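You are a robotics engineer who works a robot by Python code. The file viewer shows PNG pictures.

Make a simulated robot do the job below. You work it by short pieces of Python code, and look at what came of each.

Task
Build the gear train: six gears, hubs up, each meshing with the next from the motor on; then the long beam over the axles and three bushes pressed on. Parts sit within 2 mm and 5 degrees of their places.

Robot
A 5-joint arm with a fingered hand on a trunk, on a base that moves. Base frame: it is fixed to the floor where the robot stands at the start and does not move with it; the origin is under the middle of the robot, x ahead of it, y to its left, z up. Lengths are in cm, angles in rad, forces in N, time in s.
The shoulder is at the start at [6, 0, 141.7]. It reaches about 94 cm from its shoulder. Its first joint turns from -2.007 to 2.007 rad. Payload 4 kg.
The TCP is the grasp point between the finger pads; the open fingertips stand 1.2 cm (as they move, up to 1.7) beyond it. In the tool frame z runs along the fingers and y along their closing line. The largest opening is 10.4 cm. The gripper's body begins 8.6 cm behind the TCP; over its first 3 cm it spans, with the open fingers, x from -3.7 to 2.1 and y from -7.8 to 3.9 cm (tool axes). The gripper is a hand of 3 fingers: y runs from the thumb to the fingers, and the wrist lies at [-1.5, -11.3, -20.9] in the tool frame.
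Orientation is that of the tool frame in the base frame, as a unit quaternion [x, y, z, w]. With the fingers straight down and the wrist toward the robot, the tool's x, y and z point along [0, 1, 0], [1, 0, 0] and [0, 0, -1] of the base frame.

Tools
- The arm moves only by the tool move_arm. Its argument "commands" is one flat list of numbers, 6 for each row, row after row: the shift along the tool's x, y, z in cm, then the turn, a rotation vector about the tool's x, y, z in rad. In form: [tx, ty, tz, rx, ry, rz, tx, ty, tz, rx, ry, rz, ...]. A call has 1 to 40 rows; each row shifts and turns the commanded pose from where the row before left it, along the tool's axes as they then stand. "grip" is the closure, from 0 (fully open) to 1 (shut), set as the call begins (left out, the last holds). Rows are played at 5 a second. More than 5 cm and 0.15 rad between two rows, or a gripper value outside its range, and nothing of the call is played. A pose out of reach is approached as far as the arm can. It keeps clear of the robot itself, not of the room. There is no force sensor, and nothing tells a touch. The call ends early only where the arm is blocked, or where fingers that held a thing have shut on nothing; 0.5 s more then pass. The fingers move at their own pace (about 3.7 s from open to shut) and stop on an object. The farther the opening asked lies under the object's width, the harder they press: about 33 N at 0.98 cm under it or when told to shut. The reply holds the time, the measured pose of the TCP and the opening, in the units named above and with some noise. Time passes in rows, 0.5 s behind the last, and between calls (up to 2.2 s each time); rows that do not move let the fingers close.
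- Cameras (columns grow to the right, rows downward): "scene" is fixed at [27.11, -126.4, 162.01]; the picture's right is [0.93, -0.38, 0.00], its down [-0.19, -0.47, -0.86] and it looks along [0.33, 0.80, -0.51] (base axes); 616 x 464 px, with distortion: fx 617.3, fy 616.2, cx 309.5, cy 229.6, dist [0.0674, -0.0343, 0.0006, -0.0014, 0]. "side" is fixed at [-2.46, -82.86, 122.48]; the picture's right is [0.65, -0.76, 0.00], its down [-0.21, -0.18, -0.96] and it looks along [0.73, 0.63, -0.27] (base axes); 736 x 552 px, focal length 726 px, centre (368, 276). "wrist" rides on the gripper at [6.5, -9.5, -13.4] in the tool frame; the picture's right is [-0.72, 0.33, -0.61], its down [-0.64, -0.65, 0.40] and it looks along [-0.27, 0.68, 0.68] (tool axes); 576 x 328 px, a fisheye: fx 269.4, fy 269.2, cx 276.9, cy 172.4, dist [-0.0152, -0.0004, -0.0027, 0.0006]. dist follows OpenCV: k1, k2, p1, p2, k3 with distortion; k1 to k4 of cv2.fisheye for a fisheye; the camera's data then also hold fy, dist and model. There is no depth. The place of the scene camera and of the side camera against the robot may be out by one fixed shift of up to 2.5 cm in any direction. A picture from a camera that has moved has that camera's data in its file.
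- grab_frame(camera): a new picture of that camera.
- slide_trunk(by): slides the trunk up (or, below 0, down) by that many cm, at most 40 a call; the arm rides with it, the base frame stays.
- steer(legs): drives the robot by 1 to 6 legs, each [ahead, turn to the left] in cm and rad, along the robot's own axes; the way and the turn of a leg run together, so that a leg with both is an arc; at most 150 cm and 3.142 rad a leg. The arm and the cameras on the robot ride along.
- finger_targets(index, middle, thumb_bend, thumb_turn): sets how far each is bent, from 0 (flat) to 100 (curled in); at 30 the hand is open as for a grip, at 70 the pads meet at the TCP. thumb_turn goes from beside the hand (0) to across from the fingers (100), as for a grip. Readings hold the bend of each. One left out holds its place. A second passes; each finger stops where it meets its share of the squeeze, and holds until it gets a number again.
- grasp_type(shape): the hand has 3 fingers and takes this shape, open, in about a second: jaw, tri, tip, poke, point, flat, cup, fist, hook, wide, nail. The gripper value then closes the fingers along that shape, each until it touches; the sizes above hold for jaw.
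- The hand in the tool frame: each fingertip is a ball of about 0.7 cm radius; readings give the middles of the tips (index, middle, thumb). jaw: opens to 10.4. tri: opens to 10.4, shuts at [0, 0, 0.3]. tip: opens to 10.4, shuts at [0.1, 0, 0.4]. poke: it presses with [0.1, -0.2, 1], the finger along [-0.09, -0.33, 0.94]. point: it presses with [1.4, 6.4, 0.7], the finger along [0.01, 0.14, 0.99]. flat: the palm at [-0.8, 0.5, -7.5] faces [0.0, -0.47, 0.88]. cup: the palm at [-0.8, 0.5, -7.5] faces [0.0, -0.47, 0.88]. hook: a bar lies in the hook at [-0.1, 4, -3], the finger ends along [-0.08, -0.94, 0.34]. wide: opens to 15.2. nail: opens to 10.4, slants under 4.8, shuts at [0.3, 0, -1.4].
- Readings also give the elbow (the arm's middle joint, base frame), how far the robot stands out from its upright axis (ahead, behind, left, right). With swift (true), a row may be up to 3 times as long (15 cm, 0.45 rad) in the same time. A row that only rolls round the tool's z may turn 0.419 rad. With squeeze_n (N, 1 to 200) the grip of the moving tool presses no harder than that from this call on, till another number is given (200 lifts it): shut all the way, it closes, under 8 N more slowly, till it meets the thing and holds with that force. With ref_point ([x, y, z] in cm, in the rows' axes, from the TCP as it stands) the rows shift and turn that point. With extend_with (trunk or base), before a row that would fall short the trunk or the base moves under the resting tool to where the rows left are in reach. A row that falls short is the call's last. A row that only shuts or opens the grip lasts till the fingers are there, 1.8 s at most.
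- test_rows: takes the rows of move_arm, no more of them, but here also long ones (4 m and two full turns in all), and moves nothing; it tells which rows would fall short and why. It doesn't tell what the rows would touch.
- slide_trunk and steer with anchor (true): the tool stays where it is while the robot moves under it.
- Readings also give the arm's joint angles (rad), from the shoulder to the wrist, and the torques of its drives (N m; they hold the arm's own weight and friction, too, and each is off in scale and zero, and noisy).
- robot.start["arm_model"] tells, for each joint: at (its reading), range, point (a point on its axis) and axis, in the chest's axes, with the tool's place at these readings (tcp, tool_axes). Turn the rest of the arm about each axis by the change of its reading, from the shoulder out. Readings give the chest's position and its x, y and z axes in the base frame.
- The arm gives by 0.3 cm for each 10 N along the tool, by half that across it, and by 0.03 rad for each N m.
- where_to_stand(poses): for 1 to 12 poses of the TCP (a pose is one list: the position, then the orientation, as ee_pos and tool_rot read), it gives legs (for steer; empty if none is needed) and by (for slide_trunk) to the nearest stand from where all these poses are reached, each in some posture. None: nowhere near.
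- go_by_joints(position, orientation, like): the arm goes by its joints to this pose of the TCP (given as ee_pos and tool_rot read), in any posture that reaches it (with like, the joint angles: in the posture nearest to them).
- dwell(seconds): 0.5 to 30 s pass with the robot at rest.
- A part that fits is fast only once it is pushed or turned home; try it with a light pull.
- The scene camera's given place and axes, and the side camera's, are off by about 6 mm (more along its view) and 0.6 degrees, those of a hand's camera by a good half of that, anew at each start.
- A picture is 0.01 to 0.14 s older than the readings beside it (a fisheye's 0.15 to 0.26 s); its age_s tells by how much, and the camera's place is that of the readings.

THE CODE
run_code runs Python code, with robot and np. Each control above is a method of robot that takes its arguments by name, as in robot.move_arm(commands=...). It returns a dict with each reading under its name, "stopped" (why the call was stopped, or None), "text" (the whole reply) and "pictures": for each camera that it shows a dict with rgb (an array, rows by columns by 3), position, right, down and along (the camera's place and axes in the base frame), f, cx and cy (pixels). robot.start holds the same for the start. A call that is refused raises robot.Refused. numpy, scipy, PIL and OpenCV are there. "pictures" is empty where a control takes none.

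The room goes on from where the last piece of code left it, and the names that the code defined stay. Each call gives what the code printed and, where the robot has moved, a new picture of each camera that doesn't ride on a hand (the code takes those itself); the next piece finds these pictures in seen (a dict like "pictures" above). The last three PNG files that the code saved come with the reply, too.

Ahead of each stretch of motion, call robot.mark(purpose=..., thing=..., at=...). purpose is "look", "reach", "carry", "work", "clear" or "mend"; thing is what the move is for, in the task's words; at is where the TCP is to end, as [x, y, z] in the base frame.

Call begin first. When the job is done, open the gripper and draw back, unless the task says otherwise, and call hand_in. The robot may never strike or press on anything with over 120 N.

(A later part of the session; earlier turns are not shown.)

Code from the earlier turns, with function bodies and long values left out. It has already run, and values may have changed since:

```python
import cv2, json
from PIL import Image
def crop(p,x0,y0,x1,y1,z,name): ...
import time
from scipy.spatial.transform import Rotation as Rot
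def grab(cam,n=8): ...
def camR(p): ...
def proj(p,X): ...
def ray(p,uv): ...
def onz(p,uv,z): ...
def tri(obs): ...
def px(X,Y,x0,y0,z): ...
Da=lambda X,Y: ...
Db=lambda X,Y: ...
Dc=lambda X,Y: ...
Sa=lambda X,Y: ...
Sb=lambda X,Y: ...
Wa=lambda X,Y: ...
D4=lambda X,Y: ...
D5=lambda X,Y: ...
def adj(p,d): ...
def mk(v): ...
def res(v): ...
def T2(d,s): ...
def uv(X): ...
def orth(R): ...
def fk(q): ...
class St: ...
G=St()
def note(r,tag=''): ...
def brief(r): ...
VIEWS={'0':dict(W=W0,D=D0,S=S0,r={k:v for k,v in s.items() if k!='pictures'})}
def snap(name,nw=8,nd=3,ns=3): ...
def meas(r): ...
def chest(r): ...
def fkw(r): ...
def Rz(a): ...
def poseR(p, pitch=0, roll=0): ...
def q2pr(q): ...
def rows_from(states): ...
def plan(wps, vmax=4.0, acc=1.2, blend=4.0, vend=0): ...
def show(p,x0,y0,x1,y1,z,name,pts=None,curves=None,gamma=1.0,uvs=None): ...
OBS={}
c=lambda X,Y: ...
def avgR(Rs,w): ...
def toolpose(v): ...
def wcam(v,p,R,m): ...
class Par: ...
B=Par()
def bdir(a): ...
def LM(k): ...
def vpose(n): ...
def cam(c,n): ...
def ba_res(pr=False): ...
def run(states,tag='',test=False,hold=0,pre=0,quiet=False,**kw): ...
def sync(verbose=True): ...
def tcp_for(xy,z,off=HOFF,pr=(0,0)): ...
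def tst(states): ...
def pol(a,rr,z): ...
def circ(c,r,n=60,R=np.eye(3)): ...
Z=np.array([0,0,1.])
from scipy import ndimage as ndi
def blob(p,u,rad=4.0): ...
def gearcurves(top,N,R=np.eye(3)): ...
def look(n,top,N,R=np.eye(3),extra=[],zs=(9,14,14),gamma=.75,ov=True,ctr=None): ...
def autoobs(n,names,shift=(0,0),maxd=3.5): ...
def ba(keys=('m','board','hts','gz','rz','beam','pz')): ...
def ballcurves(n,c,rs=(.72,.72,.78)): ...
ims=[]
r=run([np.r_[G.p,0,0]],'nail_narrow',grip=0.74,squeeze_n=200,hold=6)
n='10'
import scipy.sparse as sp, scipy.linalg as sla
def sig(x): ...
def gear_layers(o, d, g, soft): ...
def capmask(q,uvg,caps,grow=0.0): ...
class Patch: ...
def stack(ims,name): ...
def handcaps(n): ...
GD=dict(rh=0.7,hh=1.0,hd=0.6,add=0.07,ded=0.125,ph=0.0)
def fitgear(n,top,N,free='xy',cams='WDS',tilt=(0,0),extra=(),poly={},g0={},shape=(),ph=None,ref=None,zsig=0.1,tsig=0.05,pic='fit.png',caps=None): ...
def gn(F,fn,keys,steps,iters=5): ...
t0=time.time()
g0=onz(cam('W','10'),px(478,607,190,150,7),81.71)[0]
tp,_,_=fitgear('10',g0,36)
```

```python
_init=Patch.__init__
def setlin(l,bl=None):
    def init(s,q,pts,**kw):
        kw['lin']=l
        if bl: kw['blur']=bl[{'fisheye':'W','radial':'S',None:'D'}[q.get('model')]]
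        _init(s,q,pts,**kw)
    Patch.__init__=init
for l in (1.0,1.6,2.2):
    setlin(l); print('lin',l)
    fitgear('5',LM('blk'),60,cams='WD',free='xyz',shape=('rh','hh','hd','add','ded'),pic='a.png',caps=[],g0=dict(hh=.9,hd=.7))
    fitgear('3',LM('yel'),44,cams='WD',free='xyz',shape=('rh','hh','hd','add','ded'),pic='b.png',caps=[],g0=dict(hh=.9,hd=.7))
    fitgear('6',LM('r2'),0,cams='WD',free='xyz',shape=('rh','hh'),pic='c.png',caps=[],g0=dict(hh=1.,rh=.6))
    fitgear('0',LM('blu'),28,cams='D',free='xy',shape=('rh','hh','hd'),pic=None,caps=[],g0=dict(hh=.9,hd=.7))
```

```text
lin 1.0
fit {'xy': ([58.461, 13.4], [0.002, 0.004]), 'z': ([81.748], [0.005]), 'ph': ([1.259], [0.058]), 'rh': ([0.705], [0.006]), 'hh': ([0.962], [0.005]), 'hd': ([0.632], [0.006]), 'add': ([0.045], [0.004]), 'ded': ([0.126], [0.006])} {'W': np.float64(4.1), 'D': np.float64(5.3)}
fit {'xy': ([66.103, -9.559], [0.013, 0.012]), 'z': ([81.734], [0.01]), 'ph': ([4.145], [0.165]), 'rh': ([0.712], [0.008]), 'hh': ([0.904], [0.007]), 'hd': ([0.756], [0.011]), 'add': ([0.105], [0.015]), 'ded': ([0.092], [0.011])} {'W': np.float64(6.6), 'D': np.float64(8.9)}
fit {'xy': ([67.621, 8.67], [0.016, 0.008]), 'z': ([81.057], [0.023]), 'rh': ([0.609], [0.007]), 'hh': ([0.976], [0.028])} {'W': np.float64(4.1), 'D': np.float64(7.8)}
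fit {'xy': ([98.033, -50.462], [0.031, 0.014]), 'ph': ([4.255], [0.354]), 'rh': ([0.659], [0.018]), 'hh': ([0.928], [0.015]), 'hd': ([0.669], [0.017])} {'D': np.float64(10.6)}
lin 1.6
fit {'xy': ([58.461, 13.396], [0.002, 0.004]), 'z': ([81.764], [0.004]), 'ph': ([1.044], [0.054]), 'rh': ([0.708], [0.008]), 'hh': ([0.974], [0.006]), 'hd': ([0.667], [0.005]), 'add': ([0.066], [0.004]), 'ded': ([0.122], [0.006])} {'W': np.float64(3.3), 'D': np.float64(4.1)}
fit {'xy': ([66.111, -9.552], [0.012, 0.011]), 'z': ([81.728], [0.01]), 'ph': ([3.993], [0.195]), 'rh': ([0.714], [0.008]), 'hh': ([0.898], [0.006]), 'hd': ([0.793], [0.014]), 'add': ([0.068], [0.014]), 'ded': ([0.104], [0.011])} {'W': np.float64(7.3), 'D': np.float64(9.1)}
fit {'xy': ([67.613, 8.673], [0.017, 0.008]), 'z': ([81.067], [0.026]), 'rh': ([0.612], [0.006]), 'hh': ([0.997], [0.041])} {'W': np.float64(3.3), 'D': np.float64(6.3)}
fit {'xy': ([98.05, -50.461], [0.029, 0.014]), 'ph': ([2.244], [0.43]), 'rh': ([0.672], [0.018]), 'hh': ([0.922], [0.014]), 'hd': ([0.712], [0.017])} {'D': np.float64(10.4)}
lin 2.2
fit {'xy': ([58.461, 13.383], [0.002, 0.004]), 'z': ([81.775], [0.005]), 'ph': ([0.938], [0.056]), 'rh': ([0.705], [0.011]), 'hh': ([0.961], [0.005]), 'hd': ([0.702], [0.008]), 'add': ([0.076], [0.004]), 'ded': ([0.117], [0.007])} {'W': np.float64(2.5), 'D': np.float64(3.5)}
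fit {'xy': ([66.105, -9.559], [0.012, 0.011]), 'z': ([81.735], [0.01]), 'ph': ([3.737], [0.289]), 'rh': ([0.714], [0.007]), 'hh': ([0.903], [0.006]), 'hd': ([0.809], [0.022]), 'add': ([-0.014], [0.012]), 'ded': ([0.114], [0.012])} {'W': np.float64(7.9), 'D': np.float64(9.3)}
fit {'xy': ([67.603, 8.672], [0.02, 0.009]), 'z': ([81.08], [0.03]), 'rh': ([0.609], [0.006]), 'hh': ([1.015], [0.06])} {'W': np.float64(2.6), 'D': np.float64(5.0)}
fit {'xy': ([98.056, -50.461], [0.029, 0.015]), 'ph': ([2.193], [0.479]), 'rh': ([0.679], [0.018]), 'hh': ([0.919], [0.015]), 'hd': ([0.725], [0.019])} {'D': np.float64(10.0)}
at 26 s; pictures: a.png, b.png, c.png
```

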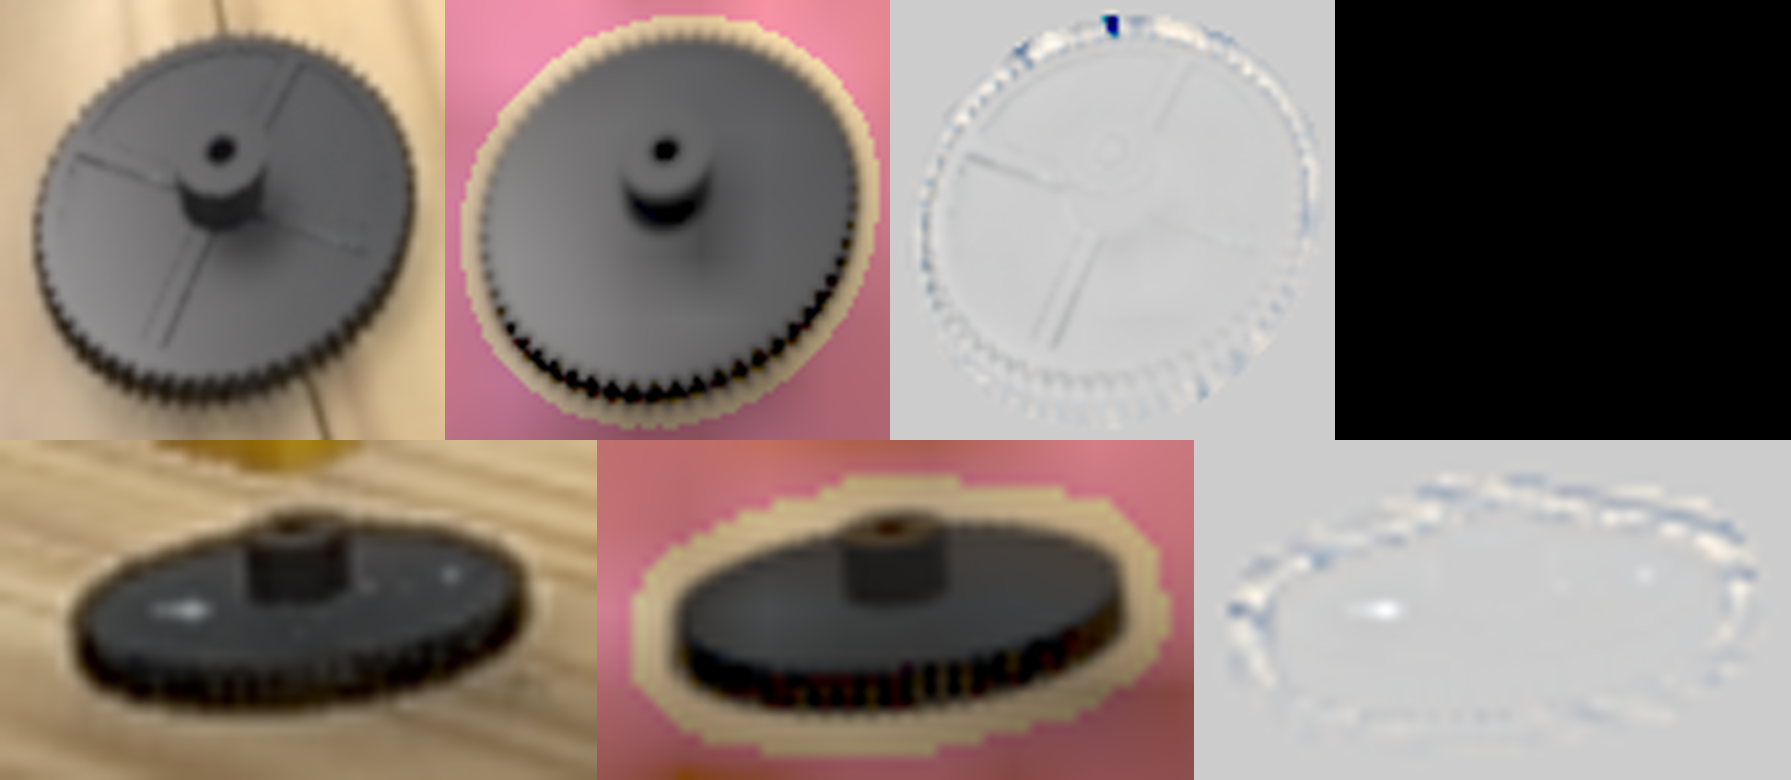

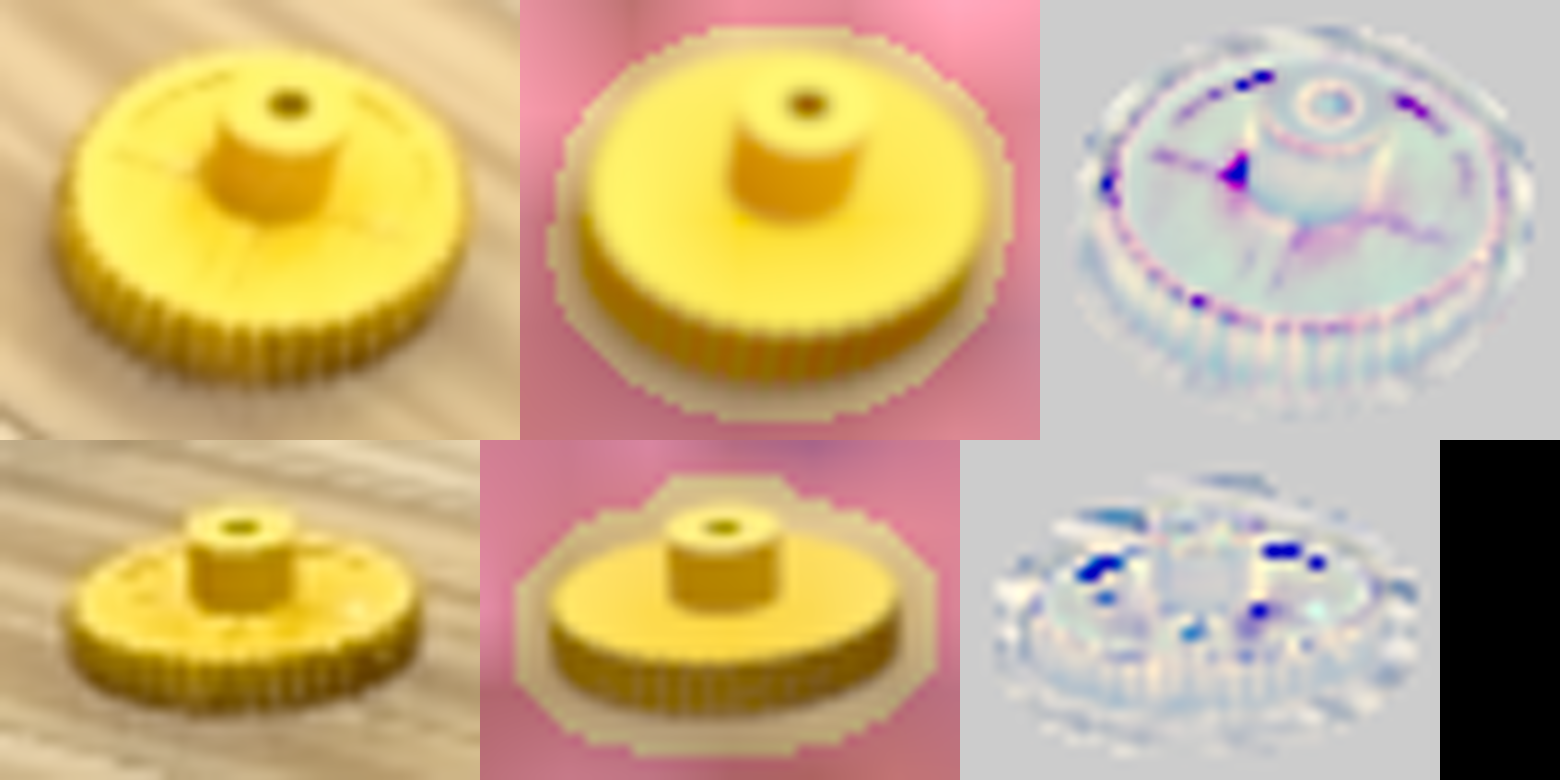

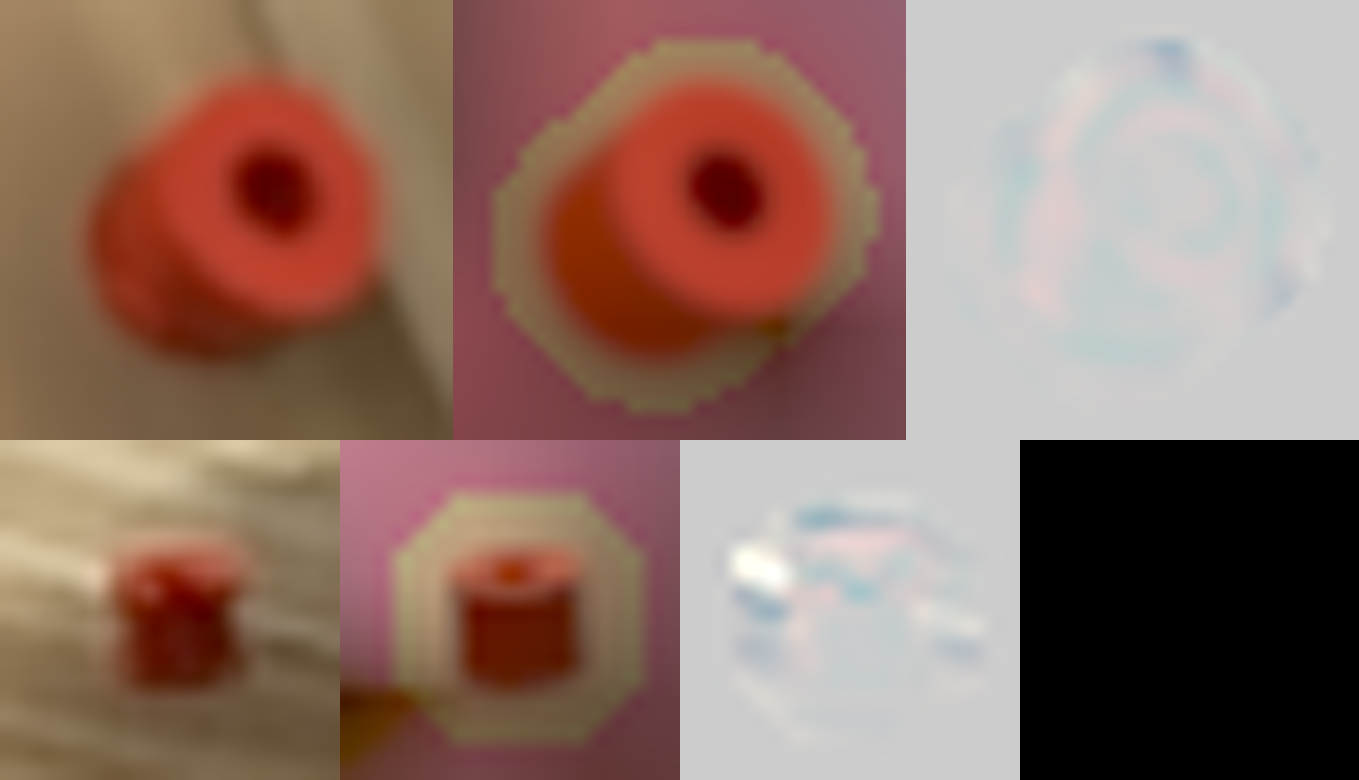

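```python
setlin(1.5); GD.update(hh=0.91,hd=0.72,add=0.07,ded=0.115,rh=0.705)
def gearcurves(top,N,R=np.eye(3)):
    z=R[:,2]; return [circ(top,0.7,20,R),circ(top,0.25,8,R),circ(top-z*.91,N*.05+.07,50,R),circ(top-z*1.63,N*.05+.07,50,R)]
tp,_,_=fitgear('10',tp,36,pic=None)
NOFF=np.array([0.24,-0.03,0])
p,R=vpose('10'); err=p-G.p; print('err',err)
tgt=tcp_for(tp,80.32,NOFF)-[0.04,0,0]
robot.mark(purpose='mend',thing='tan gear (first gear)',at=tgt.tolist())
st=plan([np.r_[tgt[:2],82.6],tgt],blend=0.7,acc=0.6,vmax=1.2)
r=run(st,'tan_down2',grip=0.79,hold=3)
v=snap('11')
def look(n,top,N,R=np.eye(3),extra=[],gamma=.7,ov=True,balls=True,hs=(55,33,24)):
    ims=[]
    for c,h,H in zip('WDS',hs,(880,660,480)):
        q=cam(c,n); u=proj(q,top-Z*0.4)[0].round()
        if c=='W': u[1]=min(u[1],328-h)
        z=int(round(H/(2*h))); cv=((gearcurves(top,N,R) if N else [])+extra if ov else [])+(ballcurves(n,c,(.65,.65,.72)) if balls and ov else [])
        ims.append(show(q,u[0]-h,u[1]-h,u[0]+h,u[1]+h,z,None,curves=cv,gamma=gamma)); print(c,'crop',int(u[0]-h),int(u[1]-h),z,end='; ')
    print()
    w=max(i.shape[1] for i in ims[1:]); rt=np.vstack([np.pad(i,((0,0),(0,w-i.shape[1]),(0,0))) for i in ims[1:]]); H=max(rt.shape[0],ims[0].shape[0])
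    Image.fromarray(np.hstack([np.pad(i,((0,H-i.shape[0]),(0,0),(0,0))) for i in (ims[0],rt)])).save('look.png')
def locview(n,names,**kw):
    autoobs(n,names,**kw); B.add('v'+n,np.zeros(6),[.06]*3+[.001]*3); o=OBS[('W',n)]
    fn=lambda:(proj(cam('W',n),np.array([LM(k) for k in o]))-np.array(list(o.values()))).ravel()/.3
    B.solve(fn,['v'+n]); print('view',n,B.v['v'+n].round(3),'rms',np.sqrt(np.mean((fn()*.3)**2)).round(2),'pose',vpose(n)[0].round(2),'-cmd',(vpose(n)[0]-VIEWS[n]['cmd'][0]).round(2))
locview('11',['r1','r2','r3','blk'])
p,R=vpose('11'); print('hub top in tool',R.T@(tp-p))
look('11',tp,36)
```

```text
fit {'xy': ([70.089, 5.143], [0.006, 0.007]), 'ph': ([0.419], [0.163])} {'W': np.float64(5.2), 'D': np.float64(9.9), 'S': np.float64(7.9)}
err [ 0.11243688  0.08012704 -0.11780161]
t 27.8 stopped None pos [70.33, 5.02, 80.38] rot [0.445, 0.895, -0.002, 0.0] gap 2.2 
  tips [[0.22, 1.85, -1.38], [-0.87, -0.32, -4.67], [0.17, -1.85, -1.5]] bend [72.0, 93.0, 50.0, 100.0] 
  q [-1.506, 1.136, 0.0, 1.836, 0.0, -0.476, 0.0] tq [-0.37, -26.76, 2.43, -3.29, -0.03, -0.47, -0.11] chest [24.77, -23.86, 124.66] base [25.02, -24.13, -0.859]
  cmd [70.22  4.97 80.32] meas-cmd [0.11 0.05 0.06] [ 0.0036 -0.0018  0.0024] fk-cmd [ 0.1   0.04 -0.01] [0.0005 0.     0.0023]
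  EXTRA ["joints allow a turn about the tool's z of: [0.0, 0.0]"]
r1 [ 0.5 -0.5]; r2 [ 0.8 -0.7]; r3 [ 0.6 -0.6]; blk [ 0.5 -1.5]; 
view 11 [-0.019 -0.02  -0.063 -0.    -0.     0.001] rms 0.13 pose [70.31  5.   80.32] -cmd [ 0.1   0.03 -0.  ]
hub top in tool [ 0.24545512 -0.09622206 -1.39142542]
W crop 221 162 8; D crop 219 289 10; S crop 246 211 10;
at 28 s; pictures: scene, side, look.png
```

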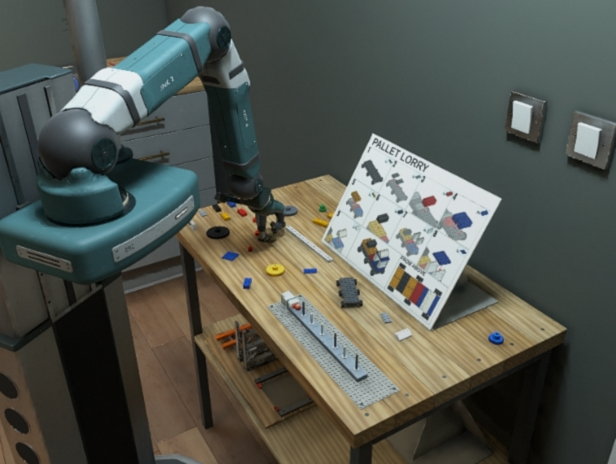

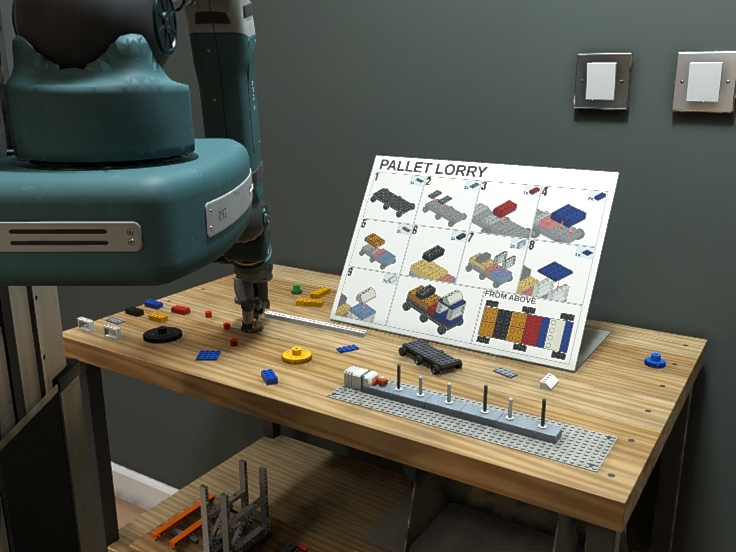

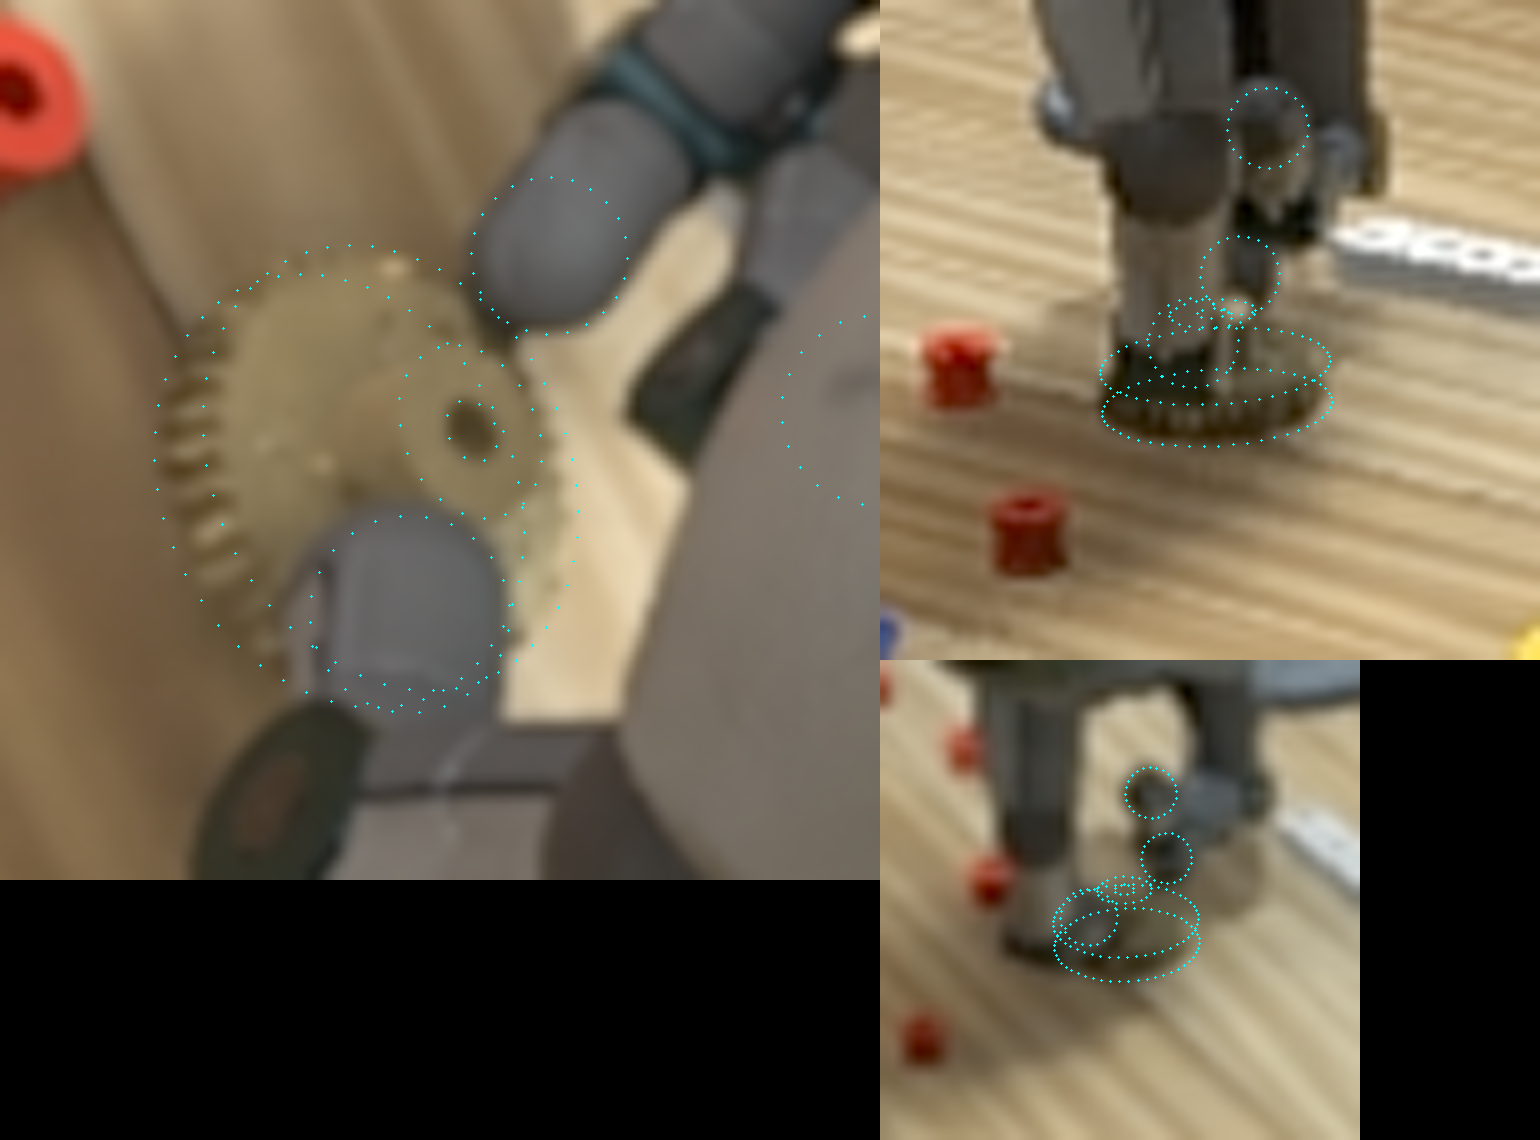

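```python
p0=G.p.copy(); dy=G.R@[0.02,-0.06,0]
r=run([np.r_[p0+dy-[0,0,0.1],0,0],np.r_[p0+dy-[0,0,0.24],0,0]],'tan_close3',grip=1.0,squeeze_n=6,hold=8)
v=snap('12')
locview('12',['r1','r2','r3','blk'])
p,R=vpose('12'); print('hub top in tool',R.T@(tp-p))
look('12',tp,36)
```

```text
t 29.9 stopped None pos [70.19, 4.9, 80.18] rot [0.445, 0.895, -0.001, 0.0] gap 0.91 
  tips [[0.29, 1.11, -1.27], [-0.91, -0.41, -5.33], [0.26, -1.41, -1.49]] bend [74.0, 98.0, 50.0, 100.0] 
  q [-1.508, 1.14, 0.0, 1.838, 0.0, -0.482, 0.0] tq [-0.24, -25.21, 2.54, -3.28, -0.07, -0.33, -0.14] chest [24.76, -23.87, 124.66] base [25.02, -24.13, -0.859]
  cmd [70.16  4.95 80.08] meas-cmd [ 0.03 -0.05  0.1 ] [ 0.0018 -0.0009  0.0028] fk-cmd [-0.04  0.04  0.06] [0.0003 0.     0.0007]
  EXTRA ["joints allow a turn about the tool's z of: [0.0, 0.0]"]
r1 [0.7 0.8]; r2 [0.7 0.5]; r3 [0.4 0.3]; blk [-0. -0.]; 
view 12 [-0.003  0.044 -0.037 -0.    -0.     0.   ] rms 0.12 pose [70.18  4.98 80.16] -cmd [0.02 0.03 0.08]
hub top in tool [ 0.18695915  0.02812126 -1.54830431]
W crop 223 161 8; D crop 219 289 10; S crop 246 211 10;
at 30 s; pictures: scene, side, look.png
```

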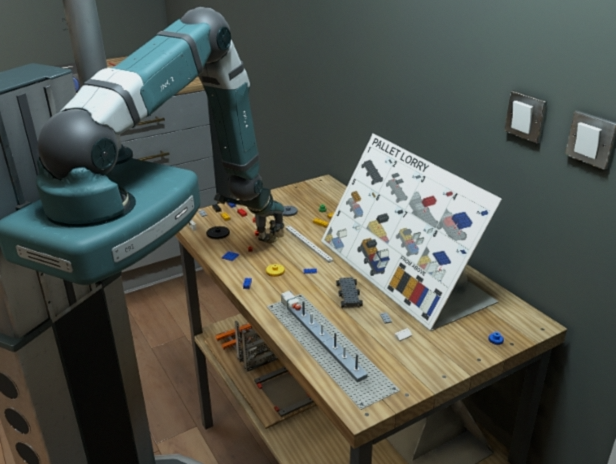

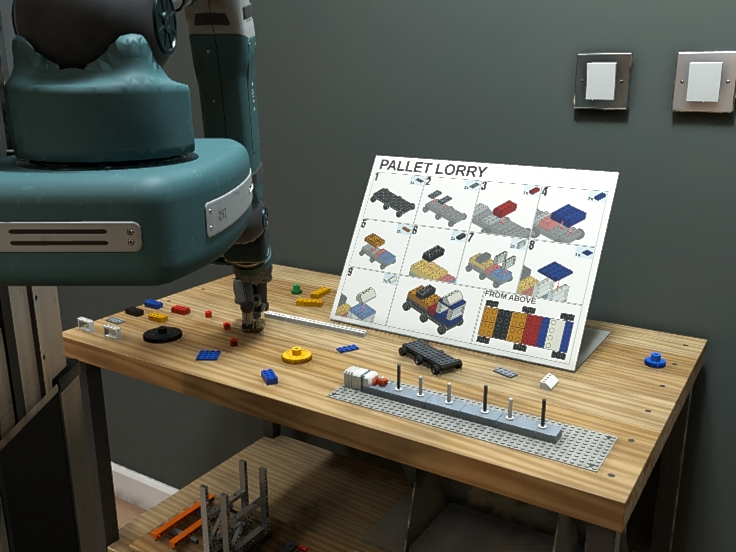

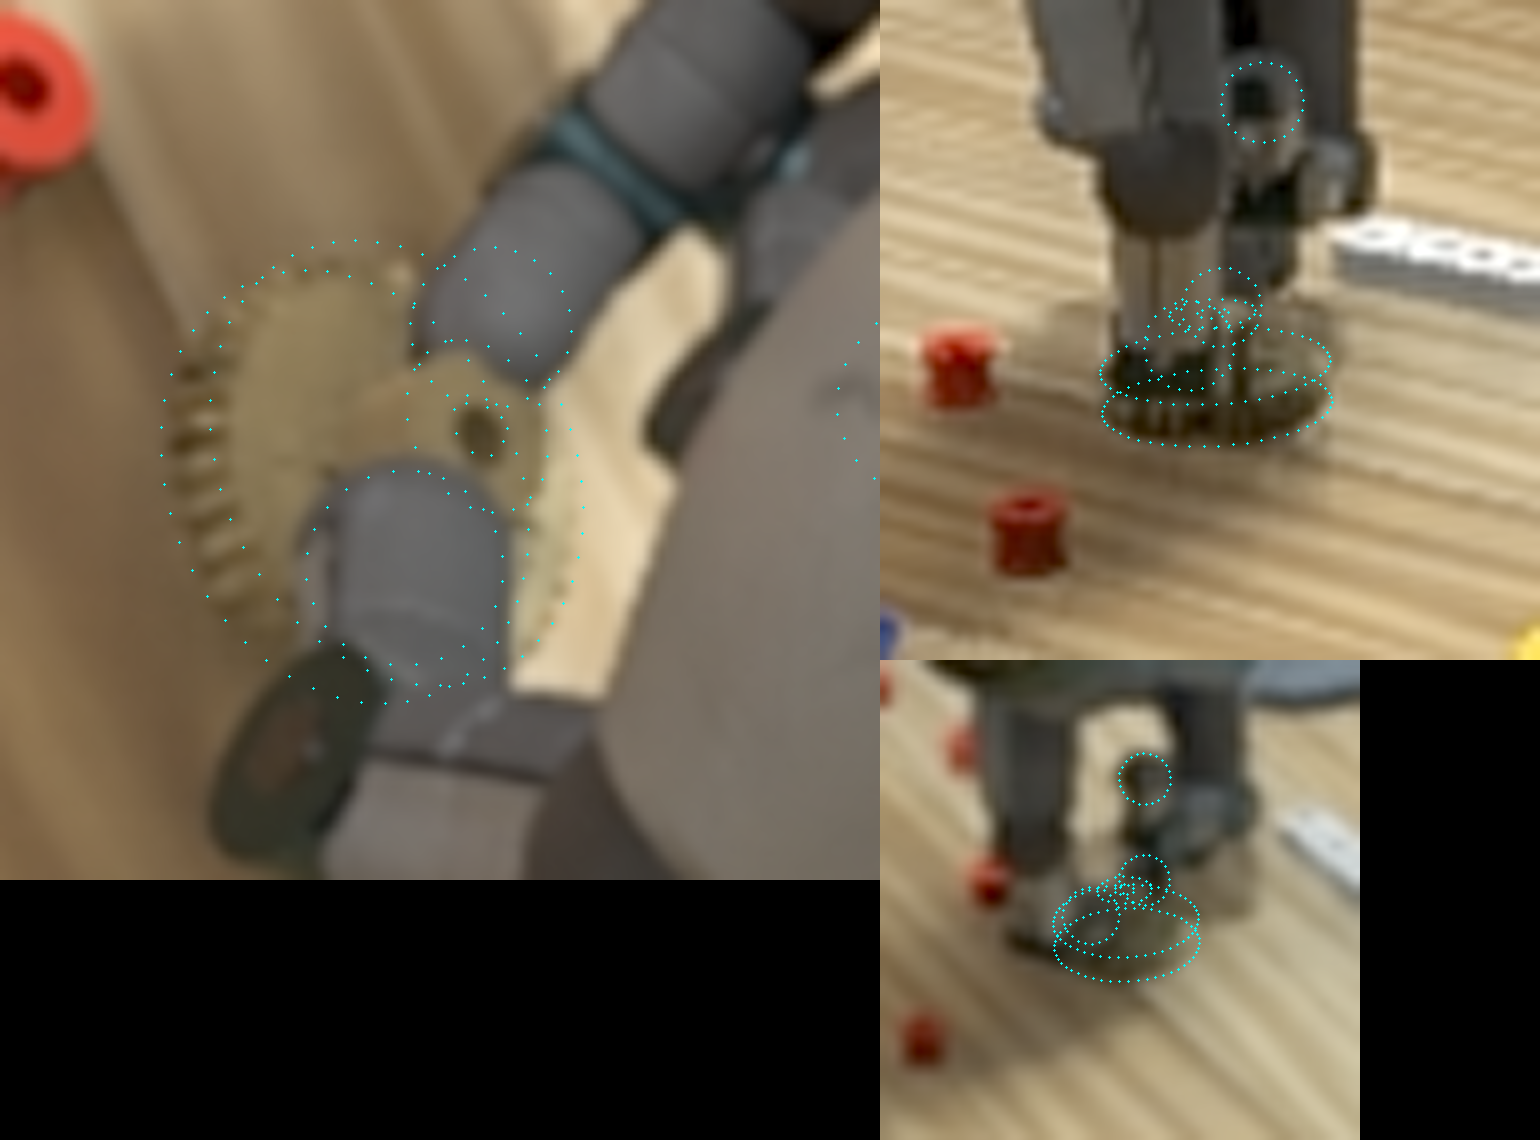

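```python
robot.mark(purpose='carry',thing='tan gear (first gear)',at=(LM('b1')+[0,0,0.1]).tolist())
r=run([np.r_[G.p+[0,0,h],0,0] for h in (0.4,1.0,1.5)],'tan_lift2',hold=3)
v=snap('13'); locview('13',['r1','r2','r3','blk'])
p,R=vpose('13'); top=p+R@[0.17,-0.02,-1.55]
look('13',top,36)
```

```text
t 31.2 stopped None pos [70.18, 5.04, 81.52] rot [0.445, 0.895, -0.002, 0.0] gap 0.89 
  tips [[0.29, 1.11, -1.27], [-0.91, -0.41, -5.33], [0.26, -1.41, -1.49]] bend [74.0, 98.0, 50.0, 100.0] 
  q [-1.508, 1.103, 0.0, 1.861, 0.0, -0.466, 0.0] tq [-0.38, -25.97, 2.53, -3.57, -0.02, -0.53, -0.12] chest [24.77, -23.86, 124.66] base [25.02, -24.13, -0.859]
  cmd [70.16  4.95 81.58] meas-cmd [ 0.02  0.09 -0.06] [ 0.0036 -0.0018  0.0028] fk-cmd [-0.02  0.06 -0.14] [ 0.0024 -0.      0.0006]
  EXTRA ["joints allow a turn about the tool's z of: [0.0, 0.0]"]
r1 [ 0.1 -0.2]; r2 [ 0.3 -0.1]; r3 [ 0.1 -0.3]; blk [ 0.1 -0.6]; 
view 13 [-0.006 -0.01  -0.022 -0.    -0.     0.   ] rms 0.11 pose [70.21  5.01 81.49] -cmd [ 0.05  0.06 -0.09]
W crop 223 161 8; D crop 219 281 10; S crop 246 206 10;
at 31 s; pictures: scene, side, look.png
```

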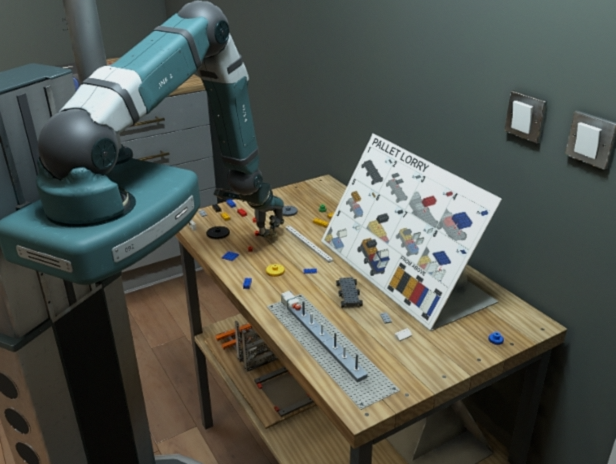

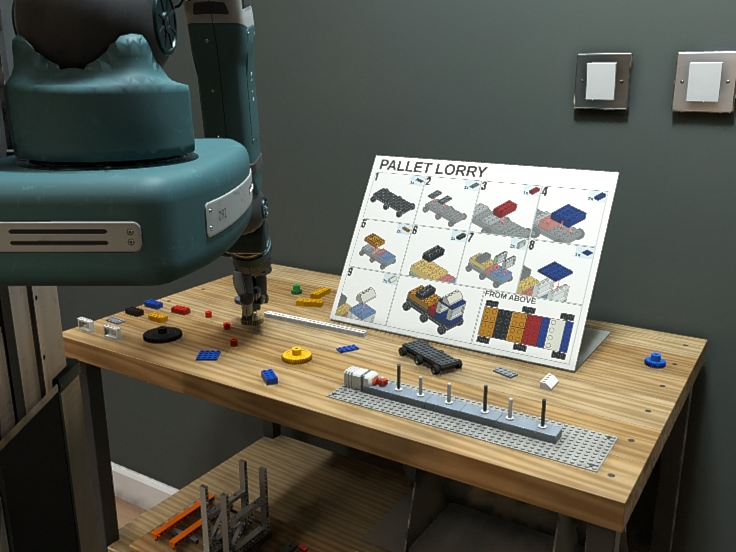

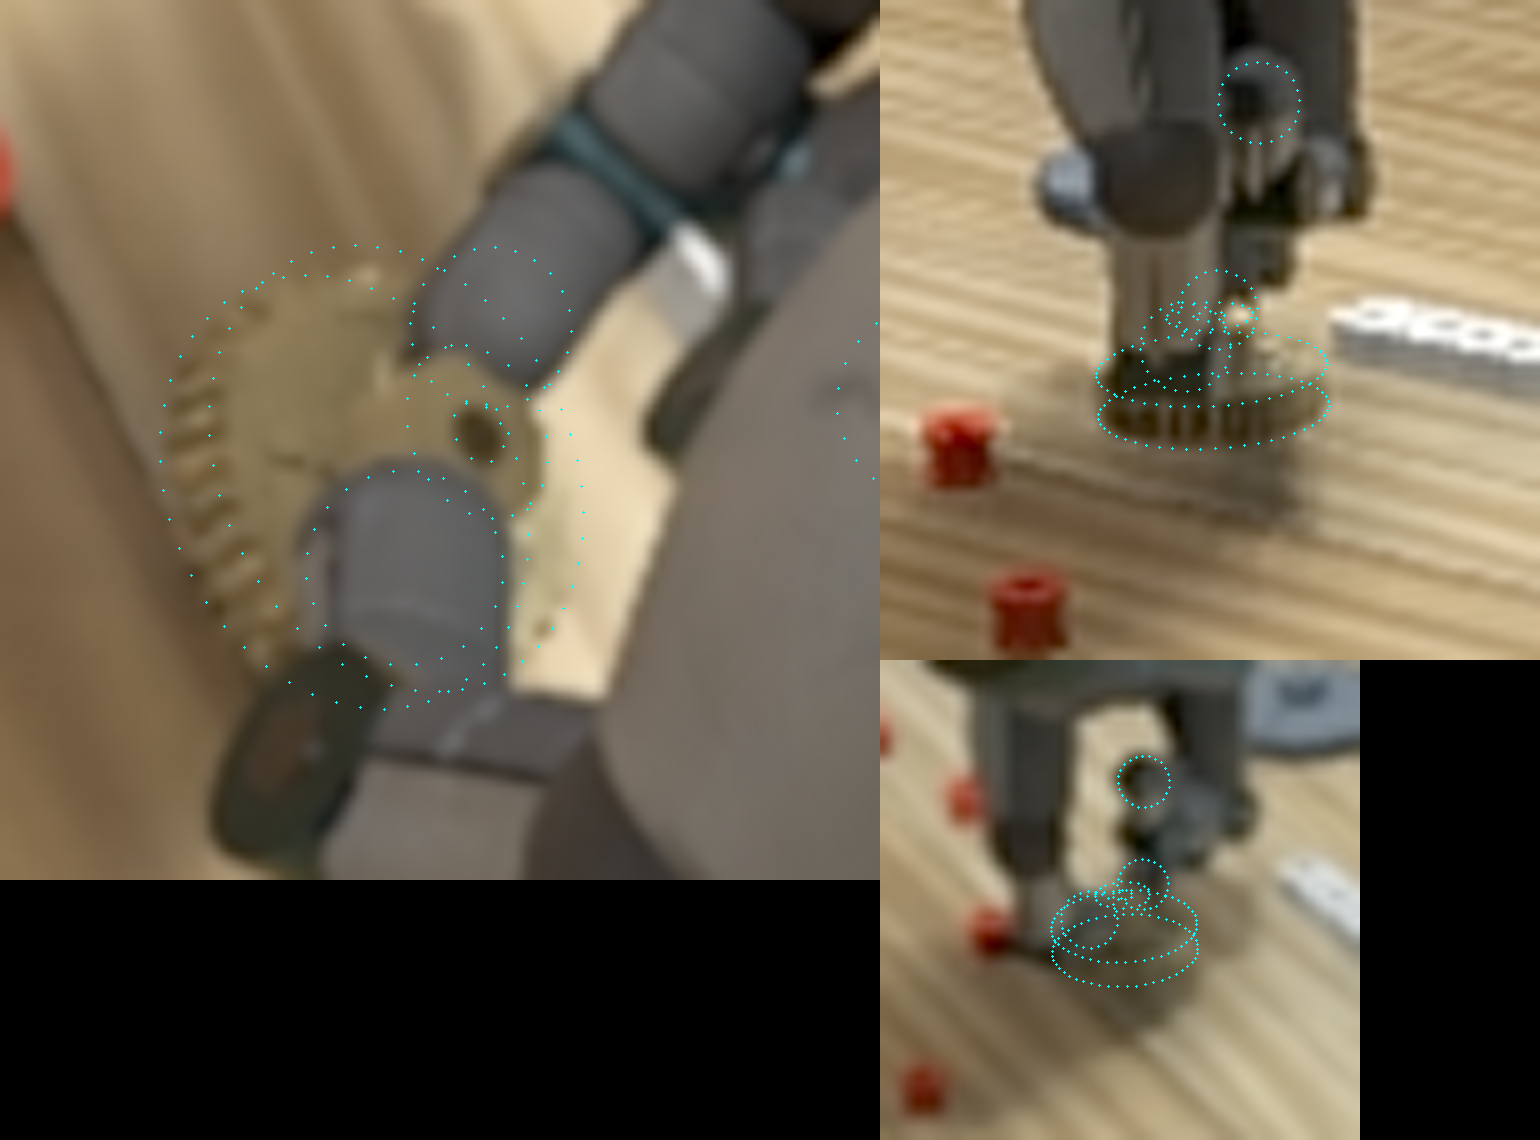

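```python
def inhand(n,top,Rg):
    p,R=vpose(n); a=R.T@(top-p); ax=R.T@Rg[:,2]; print('in hand: top',a.round(3),'axis',ax.round(3),'bottom',(a-1.63*ax).round(3)); return a,ax
t12=fitgear('12',tp,36,free='xyzt',pic='a.png',ref='0'); inhand('12',*t12[:2])
t13=fitgear('13',top,36,free='xyzt',ref='0'); inhand('13',*t13[:2])
t13w=fitgear('13',top,36,free='xyt',cams='W',pic=None); inhand('13',*t13w[:2])
```

```text
fit {'xy': ([70.12, 5.087], [0.02, 0.013]), 'z': ([81.692], [0.018]), 't': ([0.075, 0.094], [0.01, 0.008]), 'ph': ([6.25], [0.252])} {'W': np.float64(3.9), 'D': np.float64(8.0), 'S': np.float64(7.5)}
in hand: top [ 0.124  0.018 -1.53 ] axis [-0.116  0.029 -0.993] bottom [ 0.313 -0.03   0.088]
fit {'xy': ([70.097, 5.126], [0.015, 0.008]), 'z': ([83.047], [0.013]), 't': ([0.013, 0.099], [0.006, 0.006]), 'ph': ([1.356], [0.173])} {'W': np.float64(3.9), 'D': np.float64(7.7), 'S': np.float64(5.1)}
in hand: top [ 0.161 -0.023 -1.553] axis [-0.07   0.07  -0.995] bottom [ 0.275 -0.137  0.069]
fit {'xy': ([70.09, 5.115], [0.01, 0.011]), 't': ([0.03, 0.085], [0.011, 0.009]), 'ph': ([1.447], [0.187])} {'W': np.float64(3.9)}
in hand: top [ 0.156 -0.035 -1.55 ] axis [-0.075  0.048 -0.996] bottom [ 0.278 -0.113  0.074]
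at 31 s; pictures: a.png, fit.png
```

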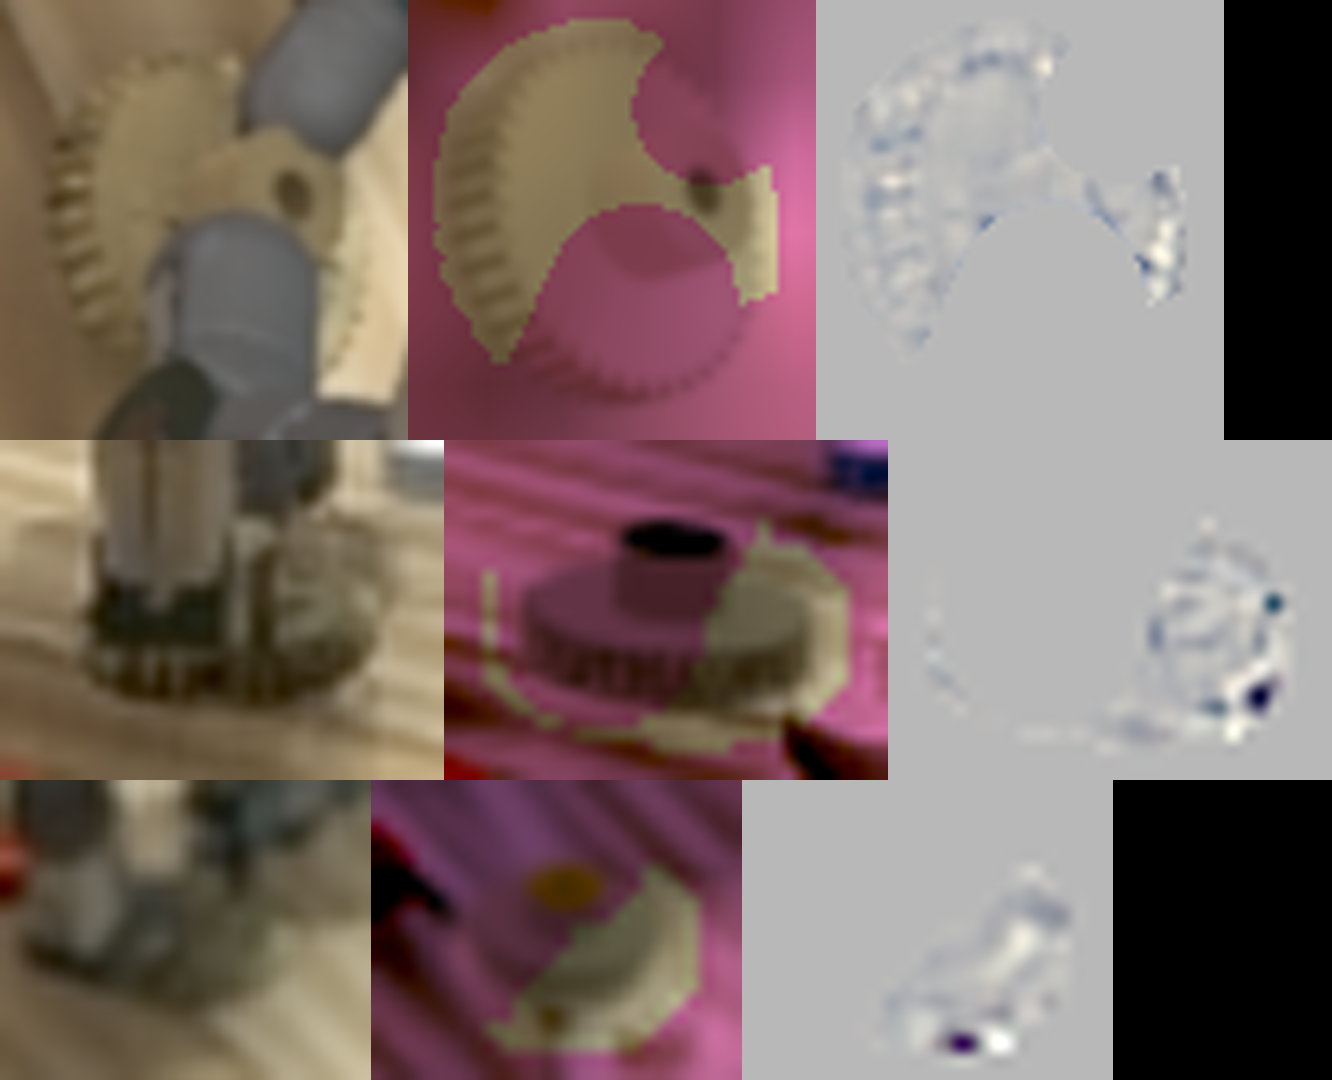

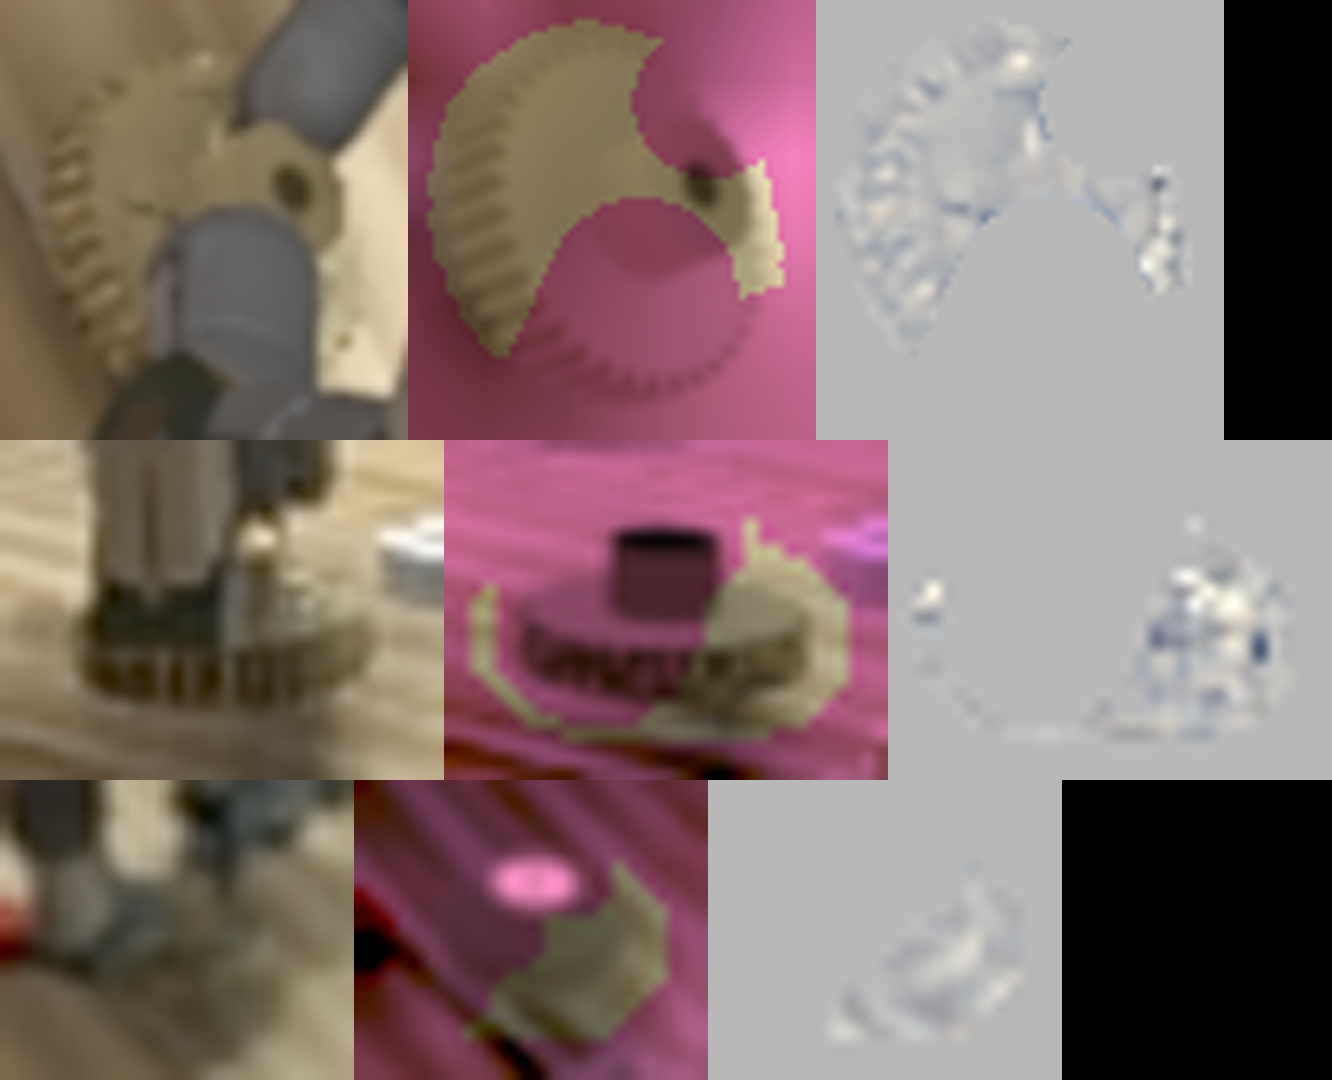

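```python
INH=np.array([0.2,-0.06,0])
tgt=tcp_for(LM('t1'),85.65,INH)
robot.mark(purpose='carry',thing='tan gear (first gear)',at=[tgt[0],tgt[1],81.6])
st=plan([np.r_[G.p[:2],86.8],[70.0,-20,87.0],np.r_[tgt[:2],86.8],tgt],blend=4,acc=0.8,vmax=3.5)
r=run(st,'tan_carry',hold=3)
v=snap('14')
p,R=vpose('14'); top=p+R@[0.17,-0.02,-1.55]
def axcurves(idx=range(1,7)):
    out=[]
    for i in idx: out+=[circ(LM('b%d'%i),0.5,14),circ(LM('t%d'%i),0.2,8)]
    return out
look('14',top-Z*1.5,0,extra=gearcurves(top,36)+axcurves(),balls=False)
show(cam('W','14'),0,0,576,328,2.5,'w.png',pts={k:LM(k) for k in ['yel','c1','c2','c3','c4','pin','b1','b2','b6','t6','h24']})
```

```text
t 35.1 stopped None pos [65.14, -29.43, 85.48] rot [0.732, 0.681, -0.001, -0.001] gap 0.95 
  tips [[0.42, 1.08, -1.35], [-0.91, -0.41, -5.33], [0.26, -1.41, -1.49]] bend [74.0, 98.0, 50.0, 100.0] 
  q [-0.785, 0.935, 0.0, 2.435, 0.0, -0.871, 0.0] tq [-0.19, -21.14, 2.35, -0.26, -0.06, -0.46, -0.14] chest [24.77, -23.87, 124.66] base [25.02, -24.13, -0.859]
  cmd [ 65.33 -29.6   85.65] meas-cmd [-0.19  0.17 -0.17] [ 0.0028 -0.0001  0.0001] fk-cmd [-0.21  0.04 -0.19] [ 0.0034 -0.0001  0.001 ]
  EXTRA ["joints allow a turn about the tool's z of: [0.0, 0.0]"]
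W crop 210 167 8; D crop 364 329 10; S crop 278 276 10;
at 35 s; pictures: scene, side, look.png, w.png
```

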